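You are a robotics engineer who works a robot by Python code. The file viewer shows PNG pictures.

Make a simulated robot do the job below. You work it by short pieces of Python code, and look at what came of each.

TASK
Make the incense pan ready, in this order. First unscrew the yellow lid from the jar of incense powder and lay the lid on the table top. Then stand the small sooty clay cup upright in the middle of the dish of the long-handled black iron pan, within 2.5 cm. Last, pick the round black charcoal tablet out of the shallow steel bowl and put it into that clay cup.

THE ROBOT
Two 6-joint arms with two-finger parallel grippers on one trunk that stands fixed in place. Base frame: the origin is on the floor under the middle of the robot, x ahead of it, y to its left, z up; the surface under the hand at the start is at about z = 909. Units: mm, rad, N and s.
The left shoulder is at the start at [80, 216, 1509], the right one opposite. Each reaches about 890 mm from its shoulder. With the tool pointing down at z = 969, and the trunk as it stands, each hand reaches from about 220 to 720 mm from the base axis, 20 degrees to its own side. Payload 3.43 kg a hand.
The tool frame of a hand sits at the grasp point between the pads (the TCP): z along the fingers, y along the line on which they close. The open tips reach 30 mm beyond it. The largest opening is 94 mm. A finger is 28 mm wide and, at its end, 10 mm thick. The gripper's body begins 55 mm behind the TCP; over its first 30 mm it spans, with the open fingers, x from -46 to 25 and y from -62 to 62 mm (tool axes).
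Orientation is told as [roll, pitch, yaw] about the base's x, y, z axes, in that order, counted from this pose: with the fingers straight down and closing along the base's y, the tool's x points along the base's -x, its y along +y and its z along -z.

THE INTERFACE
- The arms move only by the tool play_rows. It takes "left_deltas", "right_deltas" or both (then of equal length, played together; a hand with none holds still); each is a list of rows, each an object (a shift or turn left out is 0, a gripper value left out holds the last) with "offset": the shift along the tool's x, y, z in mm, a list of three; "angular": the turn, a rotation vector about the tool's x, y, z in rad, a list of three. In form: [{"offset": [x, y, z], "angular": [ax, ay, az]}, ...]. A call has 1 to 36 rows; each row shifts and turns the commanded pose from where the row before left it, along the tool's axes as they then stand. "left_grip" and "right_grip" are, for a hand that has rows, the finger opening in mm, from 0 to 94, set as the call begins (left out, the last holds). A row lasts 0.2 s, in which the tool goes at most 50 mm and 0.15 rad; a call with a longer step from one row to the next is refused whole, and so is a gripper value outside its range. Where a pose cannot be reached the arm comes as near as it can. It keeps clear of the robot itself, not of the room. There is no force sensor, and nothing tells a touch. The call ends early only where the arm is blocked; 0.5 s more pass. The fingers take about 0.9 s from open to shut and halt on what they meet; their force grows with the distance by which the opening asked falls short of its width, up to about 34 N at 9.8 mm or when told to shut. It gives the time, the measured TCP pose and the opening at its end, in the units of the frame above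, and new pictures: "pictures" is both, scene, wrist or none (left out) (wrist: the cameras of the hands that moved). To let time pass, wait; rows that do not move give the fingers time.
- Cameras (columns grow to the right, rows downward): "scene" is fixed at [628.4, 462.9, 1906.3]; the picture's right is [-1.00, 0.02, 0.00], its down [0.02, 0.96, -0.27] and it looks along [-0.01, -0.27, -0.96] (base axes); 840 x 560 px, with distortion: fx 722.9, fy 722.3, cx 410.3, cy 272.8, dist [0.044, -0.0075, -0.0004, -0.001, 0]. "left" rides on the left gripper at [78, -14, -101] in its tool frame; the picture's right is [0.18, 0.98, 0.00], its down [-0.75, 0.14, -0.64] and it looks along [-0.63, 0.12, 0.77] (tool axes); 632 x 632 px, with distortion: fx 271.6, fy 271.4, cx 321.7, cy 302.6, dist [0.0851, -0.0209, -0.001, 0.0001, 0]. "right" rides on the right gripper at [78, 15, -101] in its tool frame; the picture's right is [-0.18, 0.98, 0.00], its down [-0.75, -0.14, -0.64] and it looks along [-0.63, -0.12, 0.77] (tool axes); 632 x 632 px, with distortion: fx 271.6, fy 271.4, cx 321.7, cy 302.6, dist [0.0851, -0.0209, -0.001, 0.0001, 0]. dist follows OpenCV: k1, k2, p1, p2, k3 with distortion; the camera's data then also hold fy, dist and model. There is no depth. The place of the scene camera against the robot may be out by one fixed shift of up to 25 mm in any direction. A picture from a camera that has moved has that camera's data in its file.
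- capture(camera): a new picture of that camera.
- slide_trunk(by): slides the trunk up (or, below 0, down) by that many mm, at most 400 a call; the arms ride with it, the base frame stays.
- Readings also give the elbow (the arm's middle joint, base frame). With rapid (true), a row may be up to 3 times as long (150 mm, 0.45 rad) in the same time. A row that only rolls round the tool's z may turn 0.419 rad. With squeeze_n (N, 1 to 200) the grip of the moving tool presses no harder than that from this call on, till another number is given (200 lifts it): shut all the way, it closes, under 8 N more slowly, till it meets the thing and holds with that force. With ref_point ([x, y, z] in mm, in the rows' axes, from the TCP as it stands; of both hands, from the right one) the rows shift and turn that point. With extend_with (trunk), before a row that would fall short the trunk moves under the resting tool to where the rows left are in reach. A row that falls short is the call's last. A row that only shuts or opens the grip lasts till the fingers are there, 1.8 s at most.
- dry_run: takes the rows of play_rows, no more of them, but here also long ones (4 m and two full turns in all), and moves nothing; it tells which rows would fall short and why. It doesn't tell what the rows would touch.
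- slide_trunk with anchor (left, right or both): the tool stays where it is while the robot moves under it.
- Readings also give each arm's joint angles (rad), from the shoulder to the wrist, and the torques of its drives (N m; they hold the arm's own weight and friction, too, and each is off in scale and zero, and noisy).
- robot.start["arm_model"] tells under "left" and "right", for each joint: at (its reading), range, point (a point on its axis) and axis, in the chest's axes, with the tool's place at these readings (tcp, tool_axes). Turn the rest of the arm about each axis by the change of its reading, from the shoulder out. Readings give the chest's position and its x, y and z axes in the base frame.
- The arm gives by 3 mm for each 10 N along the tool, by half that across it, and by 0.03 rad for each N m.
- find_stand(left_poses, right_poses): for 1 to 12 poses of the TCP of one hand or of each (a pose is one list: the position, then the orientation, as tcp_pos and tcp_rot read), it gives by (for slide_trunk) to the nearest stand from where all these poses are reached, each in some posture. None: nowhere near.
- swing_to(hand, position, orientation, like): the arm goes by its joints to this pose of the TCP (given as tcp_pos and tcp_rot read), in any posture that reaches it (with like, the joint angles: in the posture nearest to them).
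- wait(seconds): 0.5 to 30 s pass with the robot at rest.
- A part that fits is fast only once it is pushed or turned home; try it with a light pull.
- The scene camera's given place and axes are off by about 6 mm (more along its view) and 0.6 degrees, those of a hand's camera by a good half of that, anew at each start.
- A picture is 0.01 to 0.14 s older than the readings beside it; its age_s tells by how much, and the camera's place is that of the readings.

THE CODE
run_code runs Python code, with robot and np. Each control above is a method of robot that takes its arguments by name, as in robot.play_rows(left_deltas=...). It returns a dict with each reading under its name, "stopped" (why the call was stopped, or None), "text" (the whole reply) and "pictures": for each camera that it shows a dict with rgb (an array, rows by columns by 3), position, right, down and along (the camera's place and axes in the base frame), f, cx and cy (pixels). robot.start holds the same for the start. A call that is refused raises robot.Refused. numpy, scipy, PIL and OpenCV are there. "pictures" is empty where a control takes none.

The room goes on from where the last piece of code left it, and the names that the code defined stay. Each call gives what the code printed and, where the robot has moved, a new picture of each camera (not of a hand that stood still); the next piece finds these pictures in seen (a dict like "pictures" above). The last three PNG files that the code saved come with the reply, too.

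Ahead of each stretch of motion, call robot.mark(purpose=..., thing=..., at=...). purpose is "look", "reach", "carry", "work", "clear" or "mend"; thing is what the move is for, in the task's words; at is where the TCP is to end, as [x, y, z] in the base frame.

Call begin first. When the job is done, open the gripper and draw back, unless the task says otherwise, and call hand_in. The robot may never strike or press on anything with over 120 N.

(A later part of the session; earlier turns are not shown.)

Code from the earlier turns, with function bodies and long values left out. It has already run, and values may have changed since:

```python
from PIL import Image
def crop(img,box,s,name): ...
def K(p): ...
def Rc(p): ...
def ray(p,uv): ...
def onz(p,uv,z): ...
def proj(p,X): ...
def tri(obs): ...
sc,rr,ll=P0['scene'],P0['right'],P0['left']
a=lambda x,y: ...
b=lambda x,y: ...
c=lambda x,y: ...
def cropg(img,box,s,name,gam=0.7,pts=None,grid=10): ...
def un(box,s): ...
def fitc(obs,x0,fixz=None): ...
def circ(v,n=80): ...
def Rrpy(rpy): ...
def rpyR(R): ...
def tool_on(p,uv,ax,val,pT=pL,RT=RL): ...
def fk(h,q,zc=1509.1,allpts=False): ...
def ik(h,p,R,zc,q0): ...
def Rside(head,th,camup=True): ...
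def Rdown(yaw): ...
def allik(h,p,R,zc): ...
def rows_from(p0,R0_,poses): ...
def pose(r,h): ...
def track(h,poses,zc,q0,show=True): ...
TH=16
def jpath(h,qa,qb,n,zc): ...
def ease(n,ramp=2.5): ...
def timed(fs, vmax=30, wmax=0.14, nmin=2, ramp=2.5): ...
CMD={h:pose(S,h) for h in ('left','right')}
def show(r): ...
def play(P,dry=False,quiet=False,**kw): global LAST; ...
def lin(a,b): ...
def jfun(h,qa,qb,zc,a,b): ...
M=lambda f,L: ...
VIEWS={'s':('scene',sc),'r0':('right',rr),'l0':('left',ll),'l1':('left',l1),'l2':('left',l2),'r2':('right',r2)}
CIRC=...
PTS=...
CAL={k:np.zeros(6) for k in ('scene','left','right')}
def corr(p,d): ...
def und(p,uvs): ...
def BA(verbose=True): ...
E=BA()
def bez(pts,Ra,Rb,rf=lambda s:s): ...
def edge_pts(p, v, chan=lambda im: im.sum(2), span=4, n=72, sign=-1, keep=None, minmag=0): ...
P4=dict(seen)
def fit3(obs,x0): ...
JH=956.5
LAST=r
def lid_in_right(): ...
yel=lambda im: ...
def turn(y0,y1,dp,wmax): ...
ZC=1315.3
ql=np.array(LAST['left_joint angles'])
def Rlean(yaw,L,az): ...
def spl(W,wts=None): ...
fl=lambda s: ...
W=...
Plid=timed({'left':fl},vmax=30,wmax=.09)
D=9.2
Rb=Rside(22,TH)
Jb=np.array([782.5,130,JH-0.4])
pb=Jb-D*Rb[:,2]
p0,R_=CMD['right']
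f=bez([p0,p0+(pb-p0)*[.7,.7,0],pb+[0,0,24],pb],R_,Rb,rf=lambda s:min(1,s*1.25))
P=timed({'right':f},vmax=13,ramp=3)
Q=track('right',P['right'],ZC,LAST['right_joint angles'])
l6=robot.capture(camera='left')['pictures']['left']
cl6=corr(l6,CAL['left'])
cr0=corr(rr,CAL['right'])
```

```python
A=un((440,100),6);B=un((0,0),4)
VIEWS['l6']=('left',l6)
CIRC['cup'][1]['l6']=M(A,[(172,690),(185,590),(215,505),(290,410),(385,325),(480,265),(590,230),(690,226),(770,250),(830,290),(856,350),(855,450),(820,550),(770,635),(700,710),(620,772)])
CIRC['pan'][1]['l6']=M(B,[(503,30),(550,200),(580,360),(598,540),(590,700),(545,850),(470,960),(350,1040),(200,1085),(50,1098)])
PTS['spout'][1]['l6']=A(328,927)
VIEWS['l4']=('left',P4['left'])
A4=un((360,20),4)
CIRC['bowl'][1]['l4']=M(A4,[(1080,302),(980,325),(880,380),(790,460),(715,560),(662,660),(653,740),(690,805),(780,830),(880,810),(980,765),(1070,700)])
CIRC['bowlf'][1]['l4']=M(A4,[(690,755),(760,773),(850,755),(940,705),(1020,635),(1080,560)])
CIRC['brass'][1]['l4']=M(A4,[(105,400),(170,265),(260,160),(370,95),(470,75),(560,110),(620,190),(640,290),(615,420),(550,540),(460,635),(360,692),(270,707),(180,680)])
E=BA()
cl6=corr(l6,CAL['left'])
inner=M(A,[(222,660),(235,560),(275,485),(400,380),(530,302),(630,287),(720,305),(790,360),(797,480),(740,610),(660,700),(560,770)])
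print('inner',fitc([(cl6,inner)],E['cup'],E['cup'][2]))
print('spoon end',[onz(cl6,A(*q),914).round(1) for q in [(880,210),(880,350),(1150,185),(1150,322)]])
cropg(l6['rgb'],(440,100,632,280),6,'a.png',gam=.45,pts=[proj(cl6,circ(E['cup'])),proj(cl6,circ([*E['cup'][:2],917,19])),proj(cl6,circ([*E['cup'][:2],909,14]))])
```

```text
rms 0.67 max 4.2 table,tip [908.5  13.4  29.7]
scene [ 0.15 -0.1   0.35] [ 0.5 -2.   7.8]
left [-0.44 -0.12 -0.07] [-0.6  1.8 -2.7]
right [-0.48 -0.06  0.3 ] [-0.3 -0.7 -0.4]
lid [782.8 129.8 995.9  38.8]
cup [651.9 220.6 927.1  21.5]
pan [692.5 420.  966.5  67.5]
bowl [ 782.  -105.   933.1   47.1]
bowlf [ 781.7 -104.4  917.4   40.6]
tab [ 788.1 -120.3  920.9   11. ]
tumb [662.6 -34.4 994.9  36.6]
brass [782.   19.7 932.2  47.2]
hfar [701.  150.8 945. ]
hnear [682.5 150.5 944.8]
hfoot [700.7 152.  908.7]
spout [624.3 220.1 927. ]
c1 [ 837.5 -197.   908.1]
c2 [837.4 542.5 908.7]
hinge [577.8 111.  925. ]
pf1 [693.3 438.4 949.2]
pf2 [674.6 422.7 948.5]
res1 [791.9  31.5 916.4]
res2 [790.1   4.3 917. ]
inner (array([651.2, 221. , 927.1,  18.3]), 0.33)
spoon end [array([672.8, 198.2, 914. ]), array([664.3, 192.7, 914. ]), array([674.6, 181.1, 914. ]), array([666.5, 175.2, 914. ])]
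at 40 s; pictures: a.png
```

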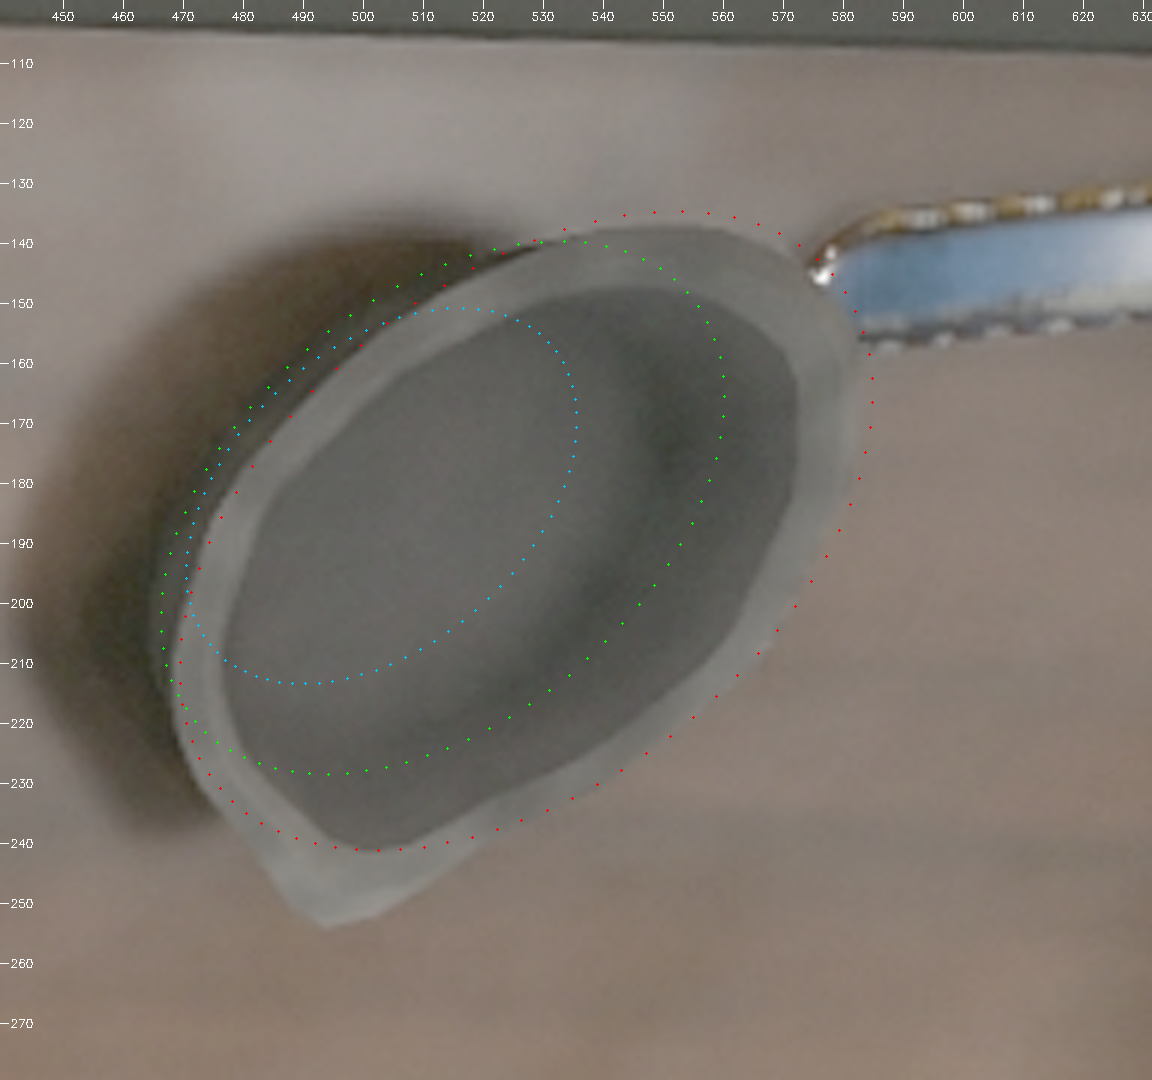

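```python
HC=-13;LC=9.5
Rcup=Rside(HC,90-LC);cupc=np.array([651.6,221,927.]);pc=cupc-22*Rcup[:,2];hov=pc-34*Rcup[:,2]
p0=CMD['left'][0]
g=spl([[*p0,172,3.8,9],[p0[0]-1,p0[1],p0[2]+16,171,7.5,7],[627,266,986,169,13,-3],[*hov,167,LC+.5,HC]],[2,1,1])
fl=lambda s:(g(s)[:3],Rlean(*g(s)[3:]))
p0=CMD['right'][0];u=np.array([np.cos(np.radians(22)),np.sin(np.radians(22)),0])
gr=spl([[*p0,22,16],[*(p0-35*u+[0,0,17]),22,16],[*(p0-72*u+[0,0,62]),21,18],[685,10,1100,9,22],[660,-245,1135,-14,27]],[1.8,1.4,1,1])
fr=lambda s:(gr(s)[:3],Rside(*gr(s)[3:]))
P=timed({'left':lambda s:fl(s),'right':fr},vmax=42)
Ql=np.array(track('left',P['left'],ZC,LAST['left_joint angles'],show=False));print(Ql[:,5].round(2),Ql[:,6].round(2))
Qr=np.array(track('right',P['right'],ZC,LAST['right_joint angles']))
```

```text
[-1.99 -1.99 -2.   -2.   -1.99 -1.99 -1.99 -1.99 -1.98 -1.98 -1.97 -1.97
 -1.97 -1.97 -1.97 -1.97 -1.97] [2.83 2.83 2.83 2.82 2.82 2.82 2.83 2.84 2.85 2.86 2.87 2.87 2.88 2.89
 2.9  2.91 2.91]
right [769. 125. 960.] [-0.48  0.67  0.    0.89 -0.34 -0.29 -2.78] 0.0 elb [ 306.  -97. 1055.]
right [756. 119. 966.] [-0.49  0.61  0.    1.02 -0.29 -0.35 -2.84] 0.0 elb [ 291. -104. 1041.]
right [740. 113. 977.] [-0.49  0.55  0.    1.16 -0.25 -0.43 -2.89] 0.0 elb [ 275. -111. 1026.]
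right [724. 108. 994.] [-0.5   0.5   0.    1.3  -0.22 -0.54 -2.91] 0.0 elb [ 262. -116. 1016.]
right [ 710.  102. 1016.] [-0.5   0.48  0.    1.42 -0.21 -0.65 -2.93] 0.0 elb [ 254. -120. 1010.]
right [ 701.   88. 1039.] [-0.5   0.46  0.    1.54 -0.21 -0.77 -2.94] 0.0 elb [ 251. -123. 1008.]
right [ 694.   63. 1067.] [-0.48  0.46  0.    1.65 -0.24 -0.91 -2.92] 0.0 elb [ 251. -126. 1006.]
right [ 688.   32. 1090.] [-0.46  0.46  0.    1.75 -0.28 -1.03 -2.9 ] 0.0 elb [ 252. -130. 1006.]
right [ 684.    2. 1102.] [-0.43  0.45  0.    1.82 -0.3  -1.12 -2.9 ] 0.0 elb [ 253. -136. 1005.]
right [ 679.  -28. 1110.] [-0.4   0.44  0.    1.88 -0.31 -1.18 -2.9 ] 0.0 elb [ 253. -144. 1003.]
right [ 675.  -60. 1117.] [-0.35  0.43  0.    1.93 -0.31 -1.24 -2.9 ] 0.0 elb [ 253. -152. 1001.]
right [ 671.  -93. 1123.] [-0.31  0.42  0.    1.97 -0.31 -1.29 -2.91] 0.0 elb [ 254. -161. 1000.]
right [ 667. -127. 1128.] [-0.25  0.42  0.    2.01 -0.31 -1.34 -2.92] 0.0 elb [ 255. -171.  999.]
right [ 664. -163. 1132.] [-0.19  0.42  0.    2.04 -0.3  -1.37 -2.93] 0.0 elb [ 257. -182.  999.]
right [ 662. -201. 1134.] [-0.12  0.41  0.    2.06 -0.28 -1.4  -2.95] 0.0 elb [ 258. -194.  999.]
right [ 660. -233. 1135.] [-0.06  0.42  0.    2.07 -0.26 -1.41 -2.96] 0.0 elb [ 260. -205.  999.]
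right [ 660. -245. 1135.] [-0.04  0.42  0.    2.07 -0.25 -1.41 -2.97] 0.0 elb [ 260. -209.  999.]
at 40 s; pictures: none, as the robot has not moved
```

```python
p0=CMD['left'][0]
g=spl([[*p0,172,3.8,9],[p0[0]-1,p0[1],p0[2]+16,171,8.5,7],[627,266,986,169,14,-3],[*hov,167,LC+.5,HC]],[2,1,1])
p0=CMD['right'][0]
gr=spl([[*p0,22,16],[*(p0-35*u+[0,0,17]),22,16],[*(p0-72*u+[0,0,62]),20,18],[685,10,1100,6,22],[660,-245,1135,-21,27]],[1.8,1.4,1,1])
P=timed({'left':fl,'right':fr},vmax=42)
robot.mark(purpose='clear',thing='yellow lid and jar of incense powder',at=CMD['left'][0].tolist())
r=play({'left':[CMD['left']],'right':[CMD['right']]},left_grip=87,right_grip=94,quiet=True);print(r['t'],r['left_opening'],r['right_opening'])
if r['left_opening']>84 and r['right_opening']>91:
    robot.mark(purpose='reach',thing='clay cup',at=hov.tolist())
    r=play(P,left_grip=87,right_grip=94)
```

```text
40.9 87.1 94.1
t 44.8 stopped None chest [-0.2, -0.3, 1314.7]
left [640.3 225.1 982.4] [ -0.1  10.1 167.3] open 87.1 err [-2.3  2.   0.2] [ 0.  -0.2  0.3] 
   q [0.03, 0.616, 0.0, 1.539, 0.049, -1.984, 2.911] tau [-0.13, 19.36, 0.84, 5.67, 0.19, 0.24, 0.08]
right [ 659.7 -247.  1137. ] [ -0.3  63.1 158.8] open 94.1 err [-0.3 -2.   2. ] [ 0.1 -0.2  0.1] 
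   q [-0.084, 0.433, 0.0, 2.046, -0.401, -1.433, -2.866] tau [-1.74, 12.56, 0.27, 6.2, -0.21, 1.38, -0.06]
at 45 s; pictures: scene, right, left
```

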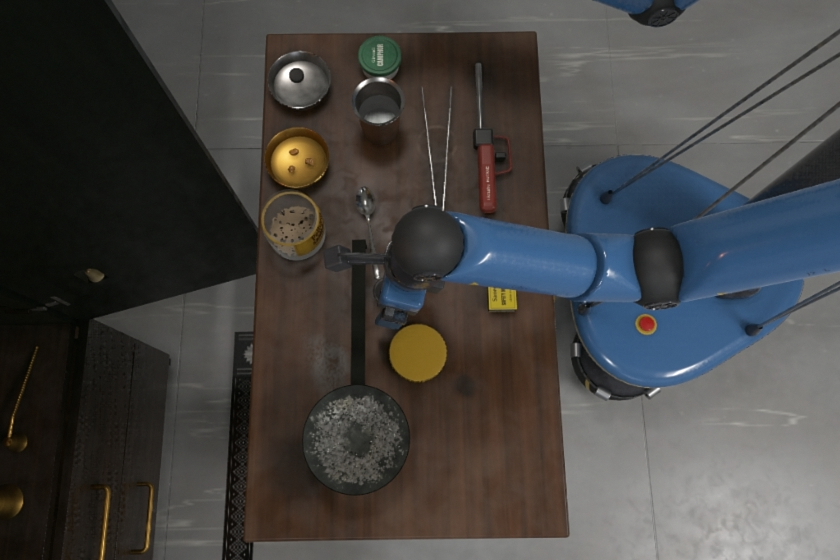

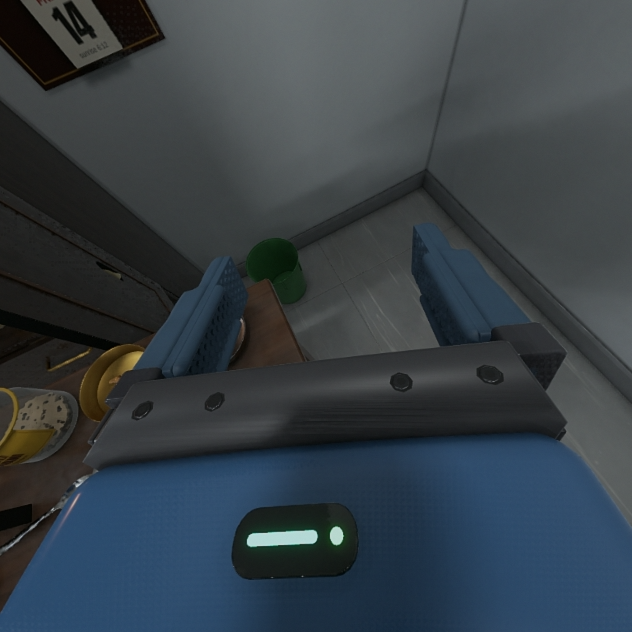

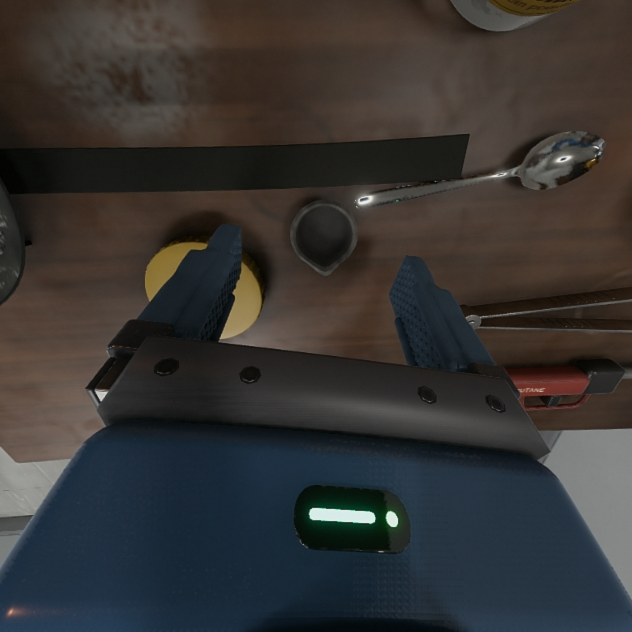

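```python
l7=seen['left'];cl7=corr(l7,CAL['left'])
cropg(l7['rgb'],(270,180,390,290),9,'a.png',gam=.5,pts=[proj(cl7,circ(E['cup']))])
s7=seen['scene']
Image.fromarray(np.hstack([cropg(x['rgb'],(250,120,350,280),6,None,gam=.7) for x in (sc,s7)])).save('b.png')
```

```text
at 45 s; pictures: a.png, b.png
```

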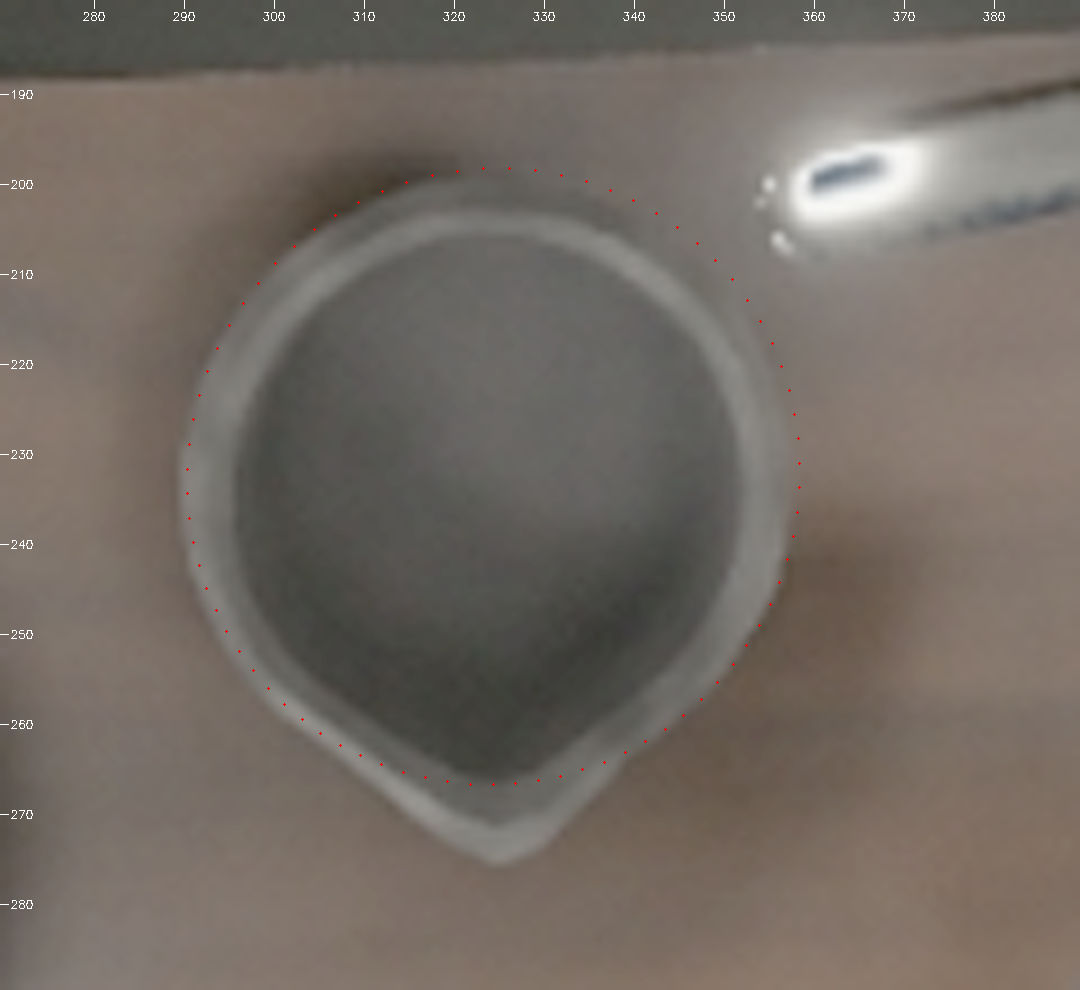

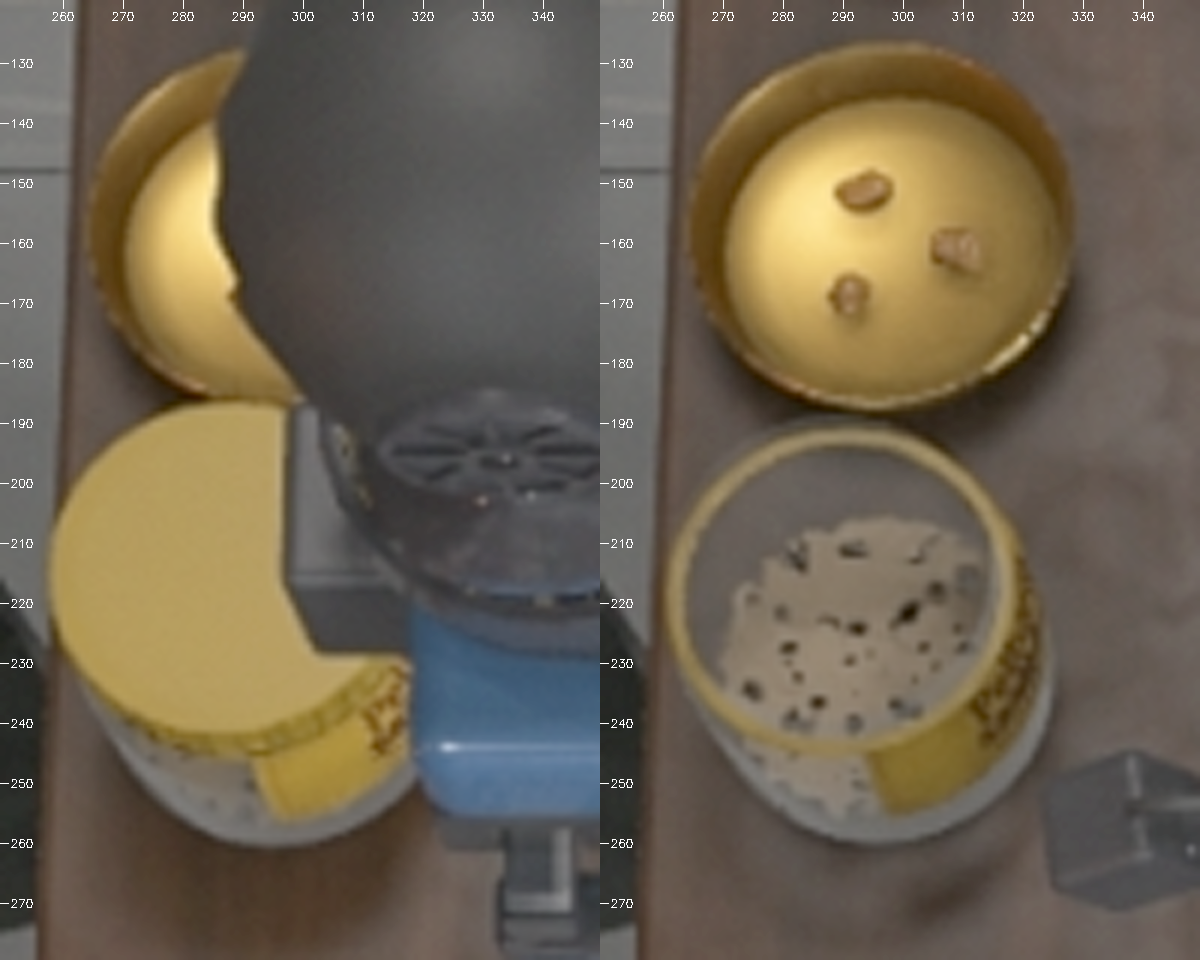

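```python
BIAS=np.array([-1.7,0.8,0.4])
tgt=pc-BIAS
robot.mark(purpose='reach',thing='clay cup',at=pc.tolist())
r=play(timed({'left':lin(CMD['left'],(tgt,Rcup))},vmax=10),left_grip=58)
pT,RT=pose(r,'left');print('cup in tool',RT.T@(cupc-pT))
if np.linalg.norm(pT-pc)<3.5:
    r=play({'left':[CMD['left']]},left_grip=0,squeeze_n=15)
    CUPGRIP=pose(r,'left')
```

```text
t 46.3 stopped None chest [0.0, -0.7, 1314.7]
left [648.7 221.3 949.4] [  0.1   9.5 167.1] open 58.0 err [-1.1  0.3  1.1] [-0.1  0.   0.1] 
   q [0.026, 0.602, 0.0, 1.452, 0.045, -1.89, 2.909] tau [-0.25, 19.18, 0.56, 6.12, 0.17, 0.38, -0.17]
right [ 660.  -246.9 1136.8] [ -0.3  63.1 158.8] open 94.1 err [ 0.  -1.9  1.8] [ 0.1 -0.2  0.1] 
   q [-0.084, 0.433, 0.0, 2.046, -0.403, -1.433, -2.866] tau [-1.13, 12.31, 0.42, 6.46, -0.09, 1.57, -0.07]
cup in tool [-0.84714889 -0.39853121 22.56952617]
t 48.1 stopped None chest [-0.2, -0.6, 1314.7]
left [648.3 221.1 950.1] [  0.1   9.5 167.1] open 40.9 err [-1.5  0.1  1.8] [-0.1  0.   0.1] 
   q [0.026, 0.604, 0.0, 1.45, 0.045, -1.892, 2.909] tau [-0.54, 19.49, 0.53, 5.94, 0.18, 0.34, -0.15]
right [ 659.8 -246.9 1136.9] [ -0.3  63.1 158.8] open 94.1 err [-0.2 -1.9  1.9] [ 0.1 -0.2  0.1] 
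   q [-0.084, 0.433, 0.0, 2.046, -0.403, -1.433, -2.866] tau [-1.2, 12.4, 0.36, 6.11, -0.12, 1.47, -0.14]
at 48 s; pictures: scene, left
```

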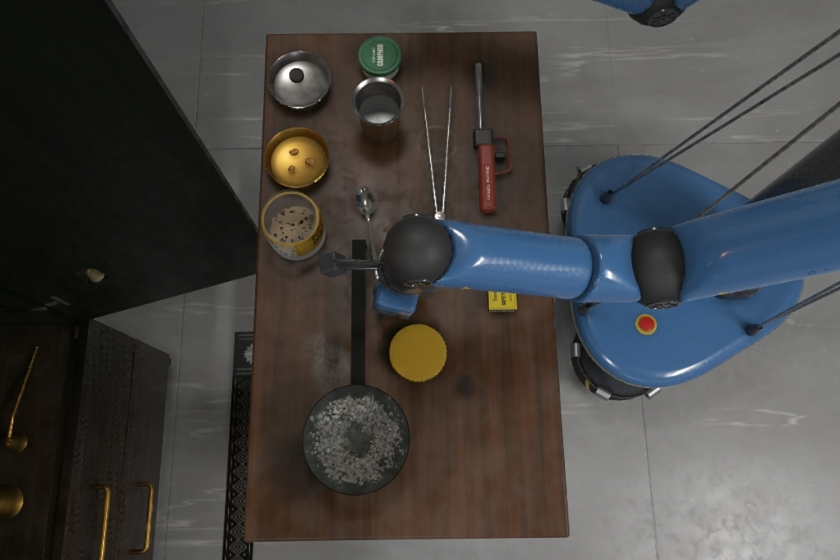

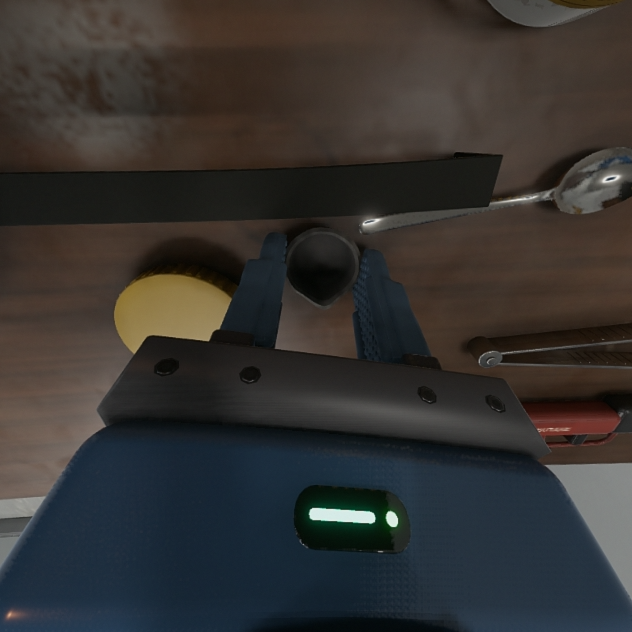

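```python
G0=seen['left']
p0=CMD['left'][0];CUPZ0=p0[2]
robot.mark(purpose='carry',thing='clay cup',at=[689,420,990])
r=play(timed({'left':lin(CMD['left'],(p0+[0,2,22],Rcup))},vmax=9),left_grip=0)
G1=robot.capture(camera='left')['pictures']['left']
Image.fromarray(np.hstack([cropg(x['rgb'],(255,205,395,335),5,None,gam=.5) for x in (G0,G1)])).save('a.png')
```

```text
t 49.2 stopped None chest [0.1, -0.6, 1314.7]
left [649.  223.3 970.4] [  0.1   9.5 167.1] open 40.9 err [-0.8  0.3  0.1] [-0.1  0.   0.1] 
   q [0.03, 0.63, 0.0, 1.475, 0.047, -1.943, 2.909] tau [-0.19, 19.4, -0.13, 6.4, 0.11, 0.24, -0.09]
right [ 660.  -246.9 1136.8] [ -0.3  63.1 158.8] open 94.1 err [ 0.  -1.9  1.8] [ 0.1 -0.2  0.1] 
   q [-0.084, 0.433, 0.0, 2.046, -0.403, -1.433, -2.866] tau [-1.35, 12.26, 0.66, 6.29, -0.09, 1.48, -0.13]
at 49 s; pictures: scene, left, a.png
```

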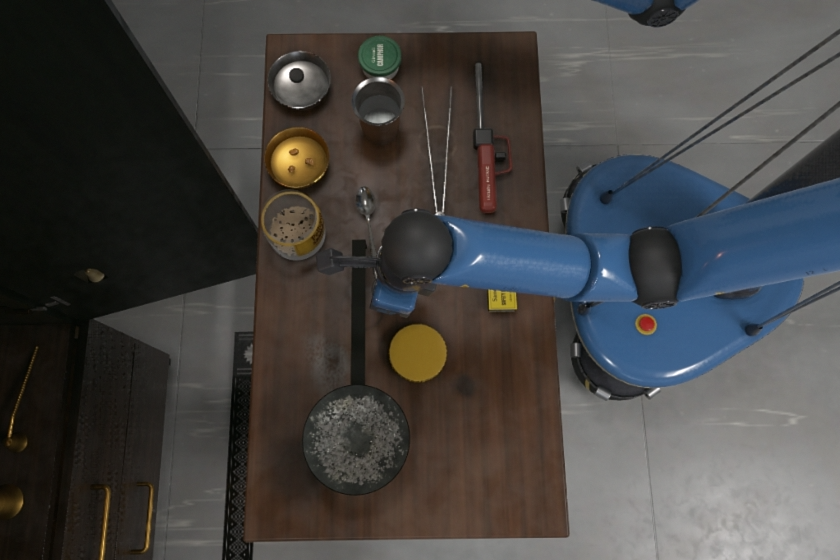

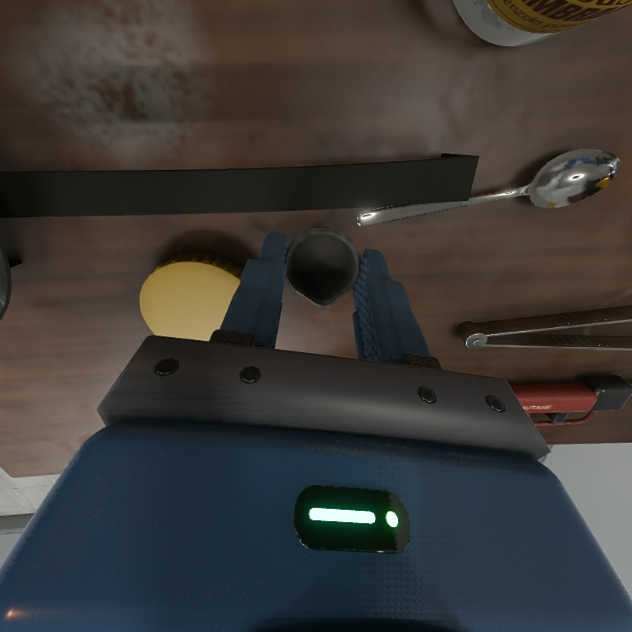

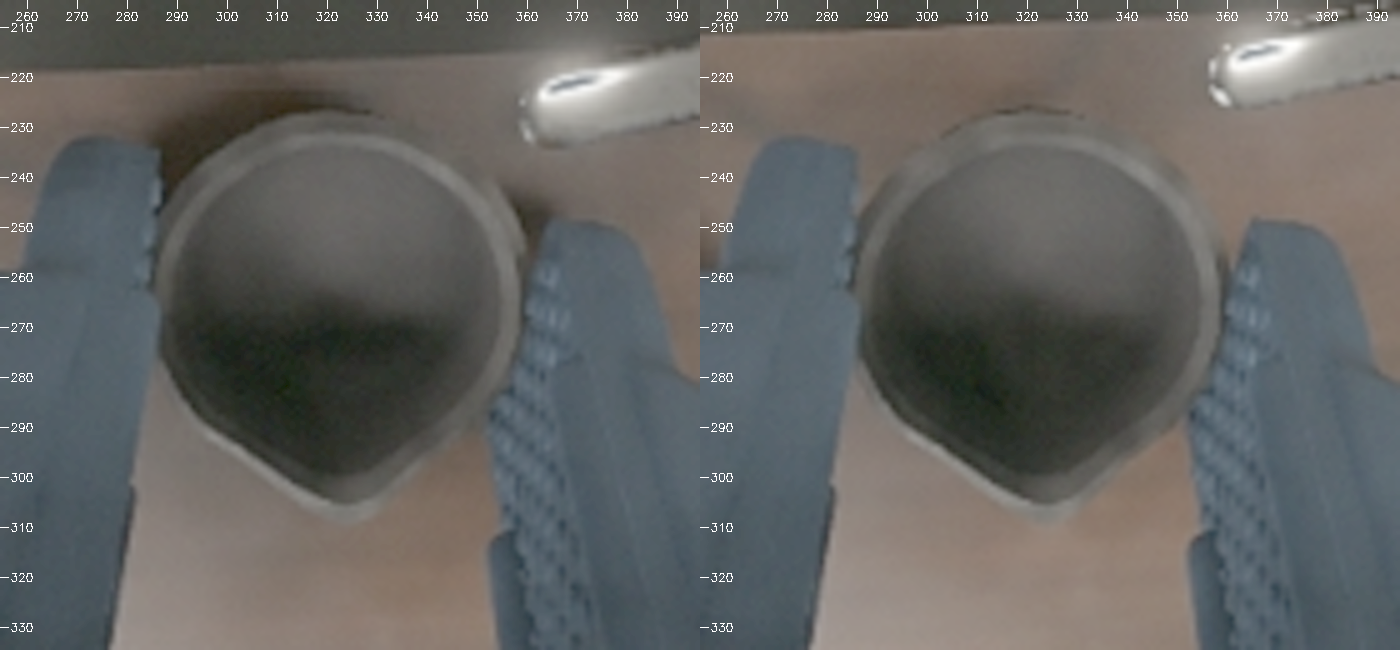

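```python
off=cupc-pc  # cup rim centre from TCP
pan=np.array([692.5,420.])
hp=np.r_[pan-off[:2]-BIAS[:2],1002.]
p0=CMD['left'][0]
g=spl([[*p0,LC],[651,247,1003,11],[668,325,1021,10.5],[687,402,1018,LC],[*hp,LC]],[1.3,1,1,1.6])
f=lambda s:(g(s)[:3],Rside(HC,90-g(s)[3]))
P=timed({'left':f},vmax=28)
Q=np.array(track('left',P['left'],ZC,LAST['left_joint angles'],show=False));print(Q[:,5].round(3),Q[:,3].round(2))
print(np.array([p for p,_ in P['left']]).round())
if Q[:,5].min()>-2.003:
    robot.mark(purpose='carry',thing='clay cup',at=hp.tolist())
    r=play(P,left_grip=0)
```

```text
[-1.947 -1.972 -1.994 -2.004 -2.002 -1.987 -1.963 -1.931 -1.895 -1.863
 -1.827 -1.813] [1.48 1.5  1.51 1.5  1.46 1.4  1.34 1.25 1.17 1.11 1.07 1.05]
[[ 650.  225.  976.]
 [ 650.  233.  990.]
 [ 651.  247. 1003.]
 [ 654.  266. 1011.]
 [ 660.  291. 1017.]
 [ 666.  317. 1021.]
 [ 672.  342. 1021.]
 [ 679.  369. 1020.]
 [ 685.  392. 1019.]
 [ 688.  408. 1016.]
 [ 690.  417. 1006.]
 [ 691.  420. 1002.]]
at 49 s; pictures: none, as the robot has not moved
```

```python
g=spl([[*p0,LC],[651,247,1003,12.5],[668,325,1021,11.5],[687,402,1018,LC],[*hp,LC]],[1.3,1,1,1.6])
P=timed({'left':f},vmax=28)
Q=np.array(track('left',P['left'],ZC,LAST['left_joint angles'],show=False));print(Q[:,5].round(3))
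if Q[:,5].min()>-2.0:
    robot.mark(purpose='carry',thing='clay cup',at=hp.tolist())
    r=play(P,left_grip=0)
    l8=robot.capture(camera='left')['pictures']['left'];cl8=corr(l8,CAL['left'])
    cropg(l8['rgb'],(190,130,460,390),4,'a.png',gam=.6,pts=[proj(cl8,circ(E['pan'])),proj(cl8,[E['pf1'],E['pf2']])])
    cropg(ll['rgb'],(420,135,585,285),7,'b.png',gam=.6)
```

```text
[-1.943 -1.96  -1.978 -1.989 -1.989 -1.977 -1.956 -1.928 -1.895 -1.863
 -1.827 -1.813]
t 52.0 stopped None chest [0.1, -0.5, 1314.7]
left [ 689.   420.7 1002. ] [ -0.2   9.6 167. ] open 40.9 err [-1.7  0.7  0. ] [ 0.1 -0.1  0. ] 
   q [0.353, 0.897, 0.0, 1.068, 0.093, -1.822, 2.592] tau [-0.69, 22.11, 0.23, 6.67, 0.17, 0.2, -0.01]
right [ 660.1 -246.8 1136.8] [ -0.3  63.1 158.8] open 94.1 err [ 0.1 -1.8  1.8] [ 0.1 -0.2  0.1] 
   q [-0.084, 0.433, 0.0, 2.046, -0.403, -1.433, -2.866] tau [-1.3, 12.89, 0.26, 6.13, -0.14, 1.56, -0.09]
at 52 s; pictures: scene, left, a.png, b.png
```

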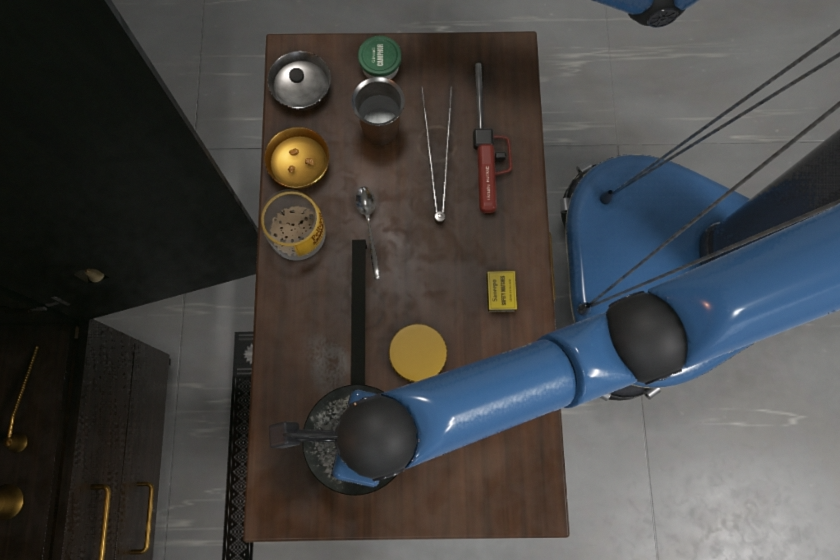

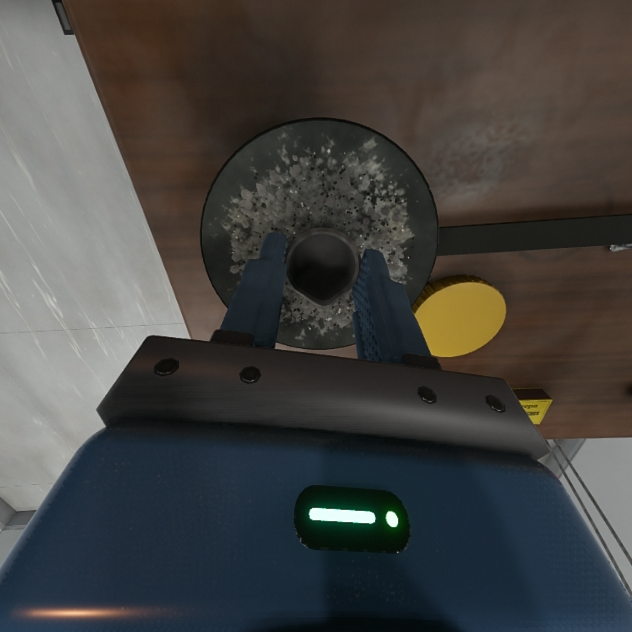

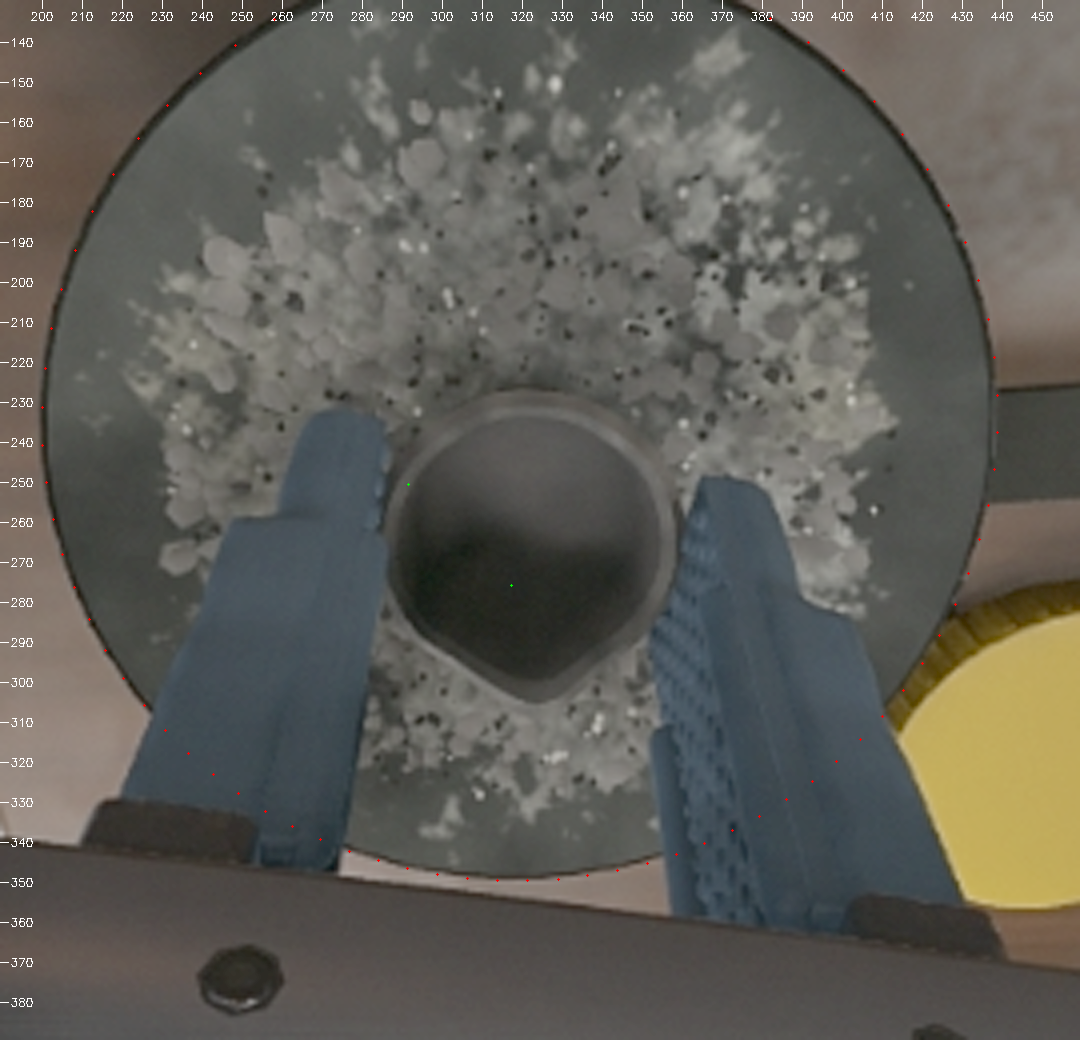

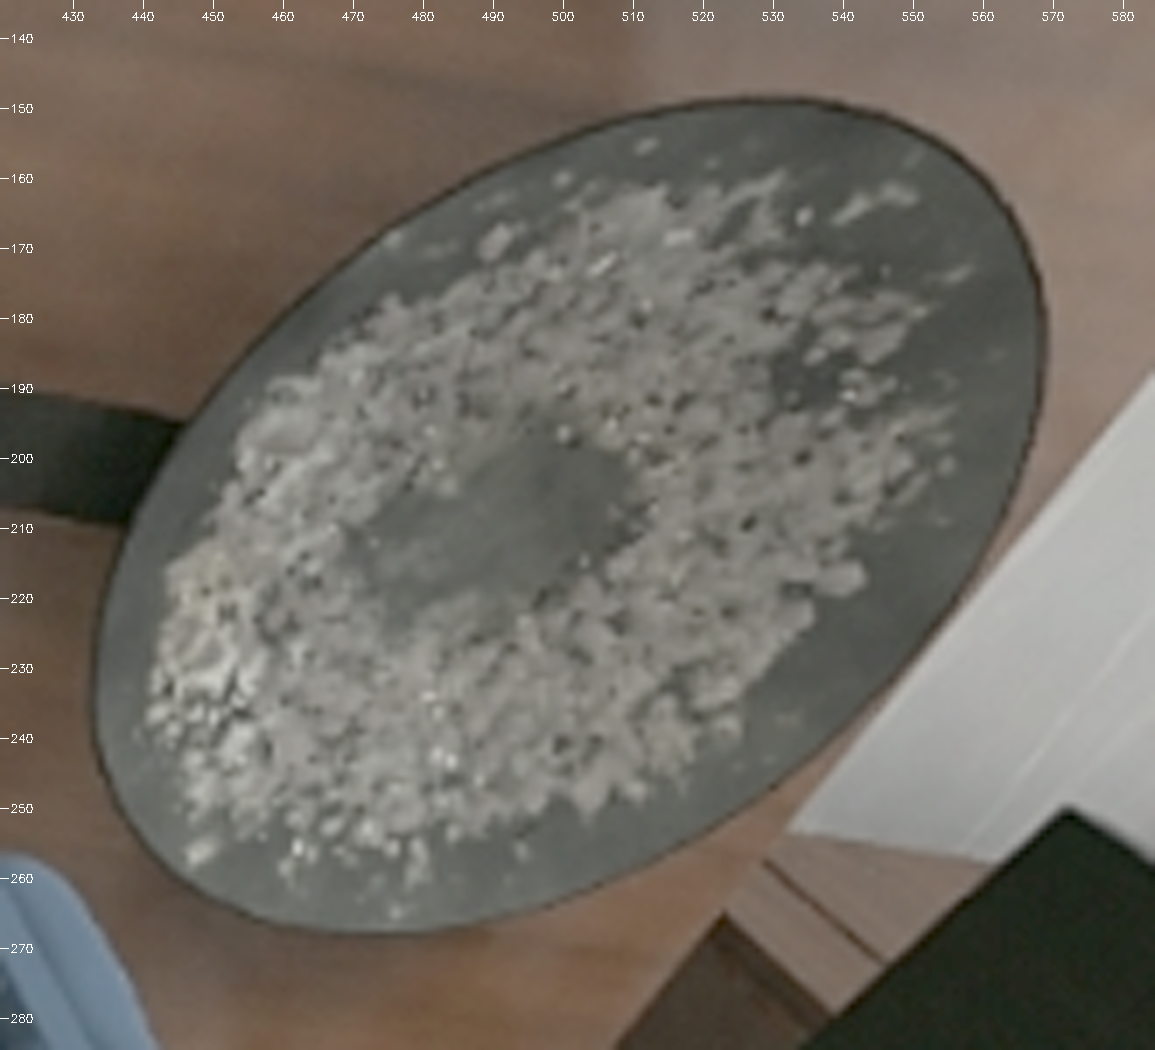

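```python
A=un((190,130),4);B=un((420,135),7);cl0=corr(ll,CAL['left'])
for qa,qb in [((448,295),(435,700)),((405,245),(445,758)),((687,465),(372,541)),((555,83),(200,853)),((555,757),(678,237)),((598,722),(602,263))]:
    X,e=tri([(cl8,A(*qa)),(cl0,B(*qb))]);print(X,e,'r',np.linalg.norm(X[:2]-pan).round(1))
p0=CMD['left'][0];p1=p0+[0,-0.5,-12.3]
robot.mark(purpose='carry',thing='clay cup',at=p1.tolist())
r=play(timed({'left':lin(CMD['left'],(p1,Rcup))},vmax=4),left_grip=0)
G2=robot.capture(camera='left')['pictures']['left']
Image.fromarray(np.hstack([cropg(x['rgb'],(255,205,395,335),5,None,gam=.5) for x in (l8,G2)])).save('a.png')
```

```text
[721.3 429.5 947.4] [0.3, 0.3] r 30.3
[729.3 434.4 952.2] [0.7, 0.7] r 39.5
[695.3 395.8 956.7] [1.6, 1.6] r 24.4
[752.5 408.8 945.9] [7.0, 7.0] r 61.0
[645.1 416.2 956.8] [0.6, 0.6] r 47.6
[650.4 408.6 954.9] [0.3, 0.3] r 43.6
t 53.3 stopped None chest [0.0, -0.5, 1314.7]
left [689.3 420.8 989.7] [ -0.2   9.6 167. ] open 40.9 err [-1.4  1.3  0. ] [ 0.1 -0.1 -0. ] 
   q [0.353, 0.883, 0.0, 1.054, 0.091, -1.796, 2.59] tau [-0.46, 23.02, 0.32, 6.9, 0.26, 0.33, 0.0]
right [ 660.  -246.8 1136.8] [ -0.3  63.1 158.8] open 94.1 err [ 0.  -1.8  1.8] [ 0.1 -0.2  0.1] 
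   q [-0.084, 0.433, 0.0, 2.046, -0.403, -1.433, -2.866] tau [-1.52, 12.15, 0.18, 6.06, 0.0, 1.56, -0.12]
at 53 s; pictures: scene, left, a.png
```

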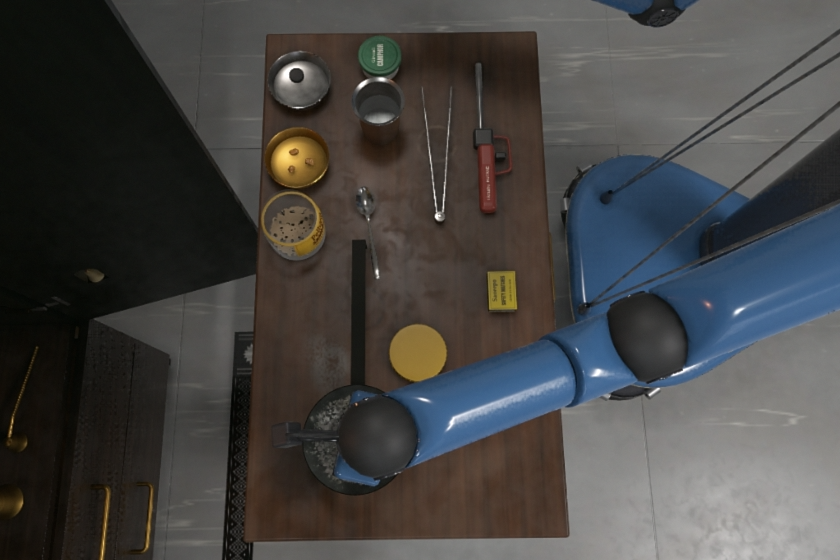

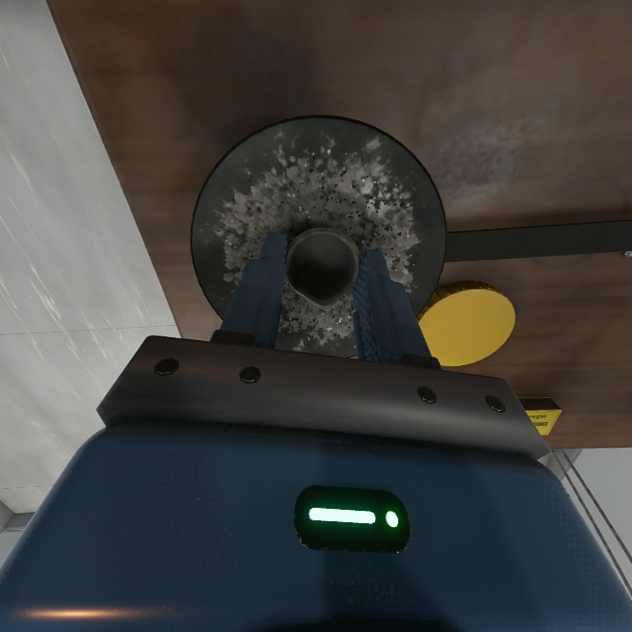

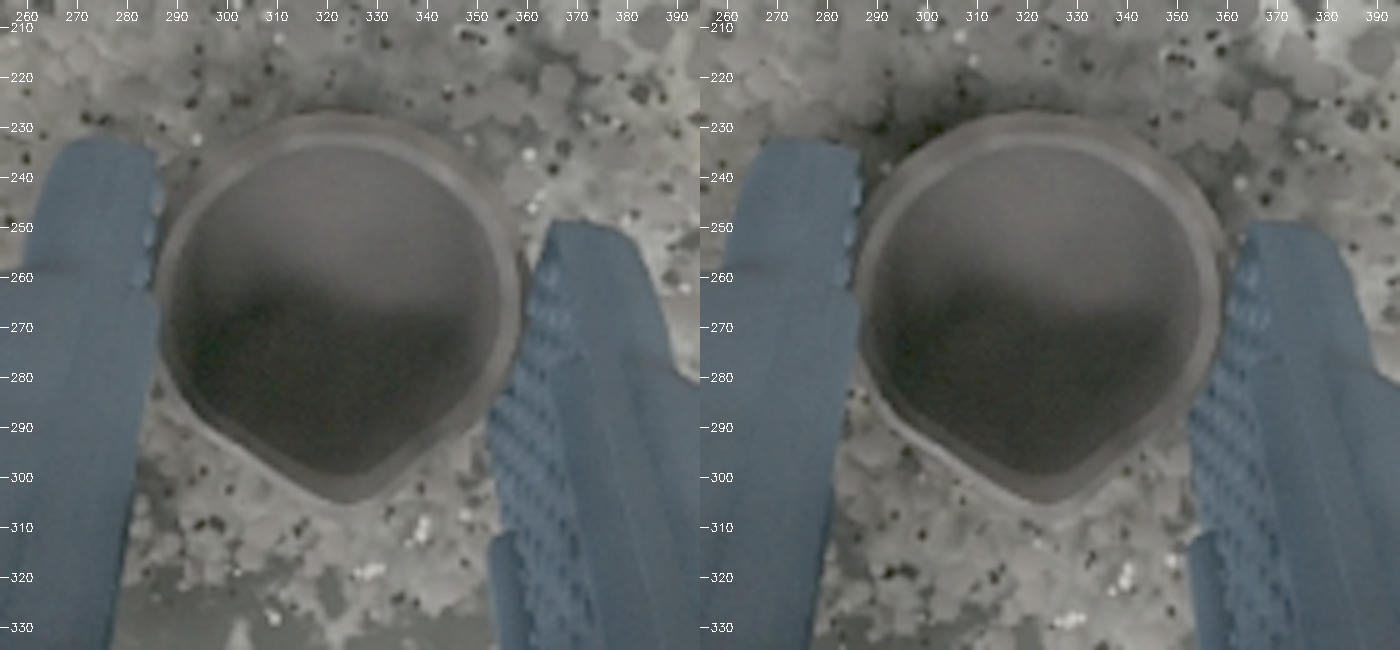

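```python
p1=CMD['left'][0]+[0,0,-2]
robot.mark(purpose='carry',thing='clay cup',at=p1.tolist())
r=play({'left':[(p1,Rcup)]},left_grip=0)
G3=robot.capture(camera='left')['pictures']['left']
Image.fromarray(np.hstack([cropg(x['rgb'],(255,205,395,335),5,None,gam=.5) for x in (G2,G3)])).save('a.png')
for G in (l8,G2,G3):
    cg=corr(G,CAL['left']);pp=edge_pts(cg,E['pan'],span=5,sign=+1,keep=lambda uv:uv[1]<222,minmag=5);print(fitc([(cg,pp)],E['pan'],966.5),cg['position'].round(1))
```

```text
t 53.6 stopped None chest [-0.2, -0.6, 1314.7]
left [689.4 420.9 989.3] [ -0.2   9.6 167. ] open 40.9 err [-1.3  1.4  1.6] [ 0.1 -0.1 -0. ] 
   q [0.353, 0.885, 0.0, 1.051, 0.093, -1.794, 2.59] tau [0.1, 21.48, 0.43, 5.44, 0.32, 0.41, 0.01]
right [ 659.8 -246.8 1136.9] [ -0.3  63.1 158.8] open 94.1 err [-0.2 -1.8  1.9] [ 0.1 -0.2  0.1] 
   q [-0.084, 0.433, 0.0, 2.046, -0.403, -1.433, -2.866] tau [-0.88, 12.1, 1.17, 5.89, -0.15, 1.54, -0.11]
(array([692.7, 420.3, 966.5,  67.5]), 0.05) [ 751.4  422.  1117.4]
(array([694.5, 420.6, 966.5,  67. ]), 0.05) [ 752.5  421.5 1104.3]
(array([694.5, 420.6, 966.5,  66.9]), 0.03) [ 752.5  421.7 1103.9]
at 54 s; pictures: scene, a.png
```

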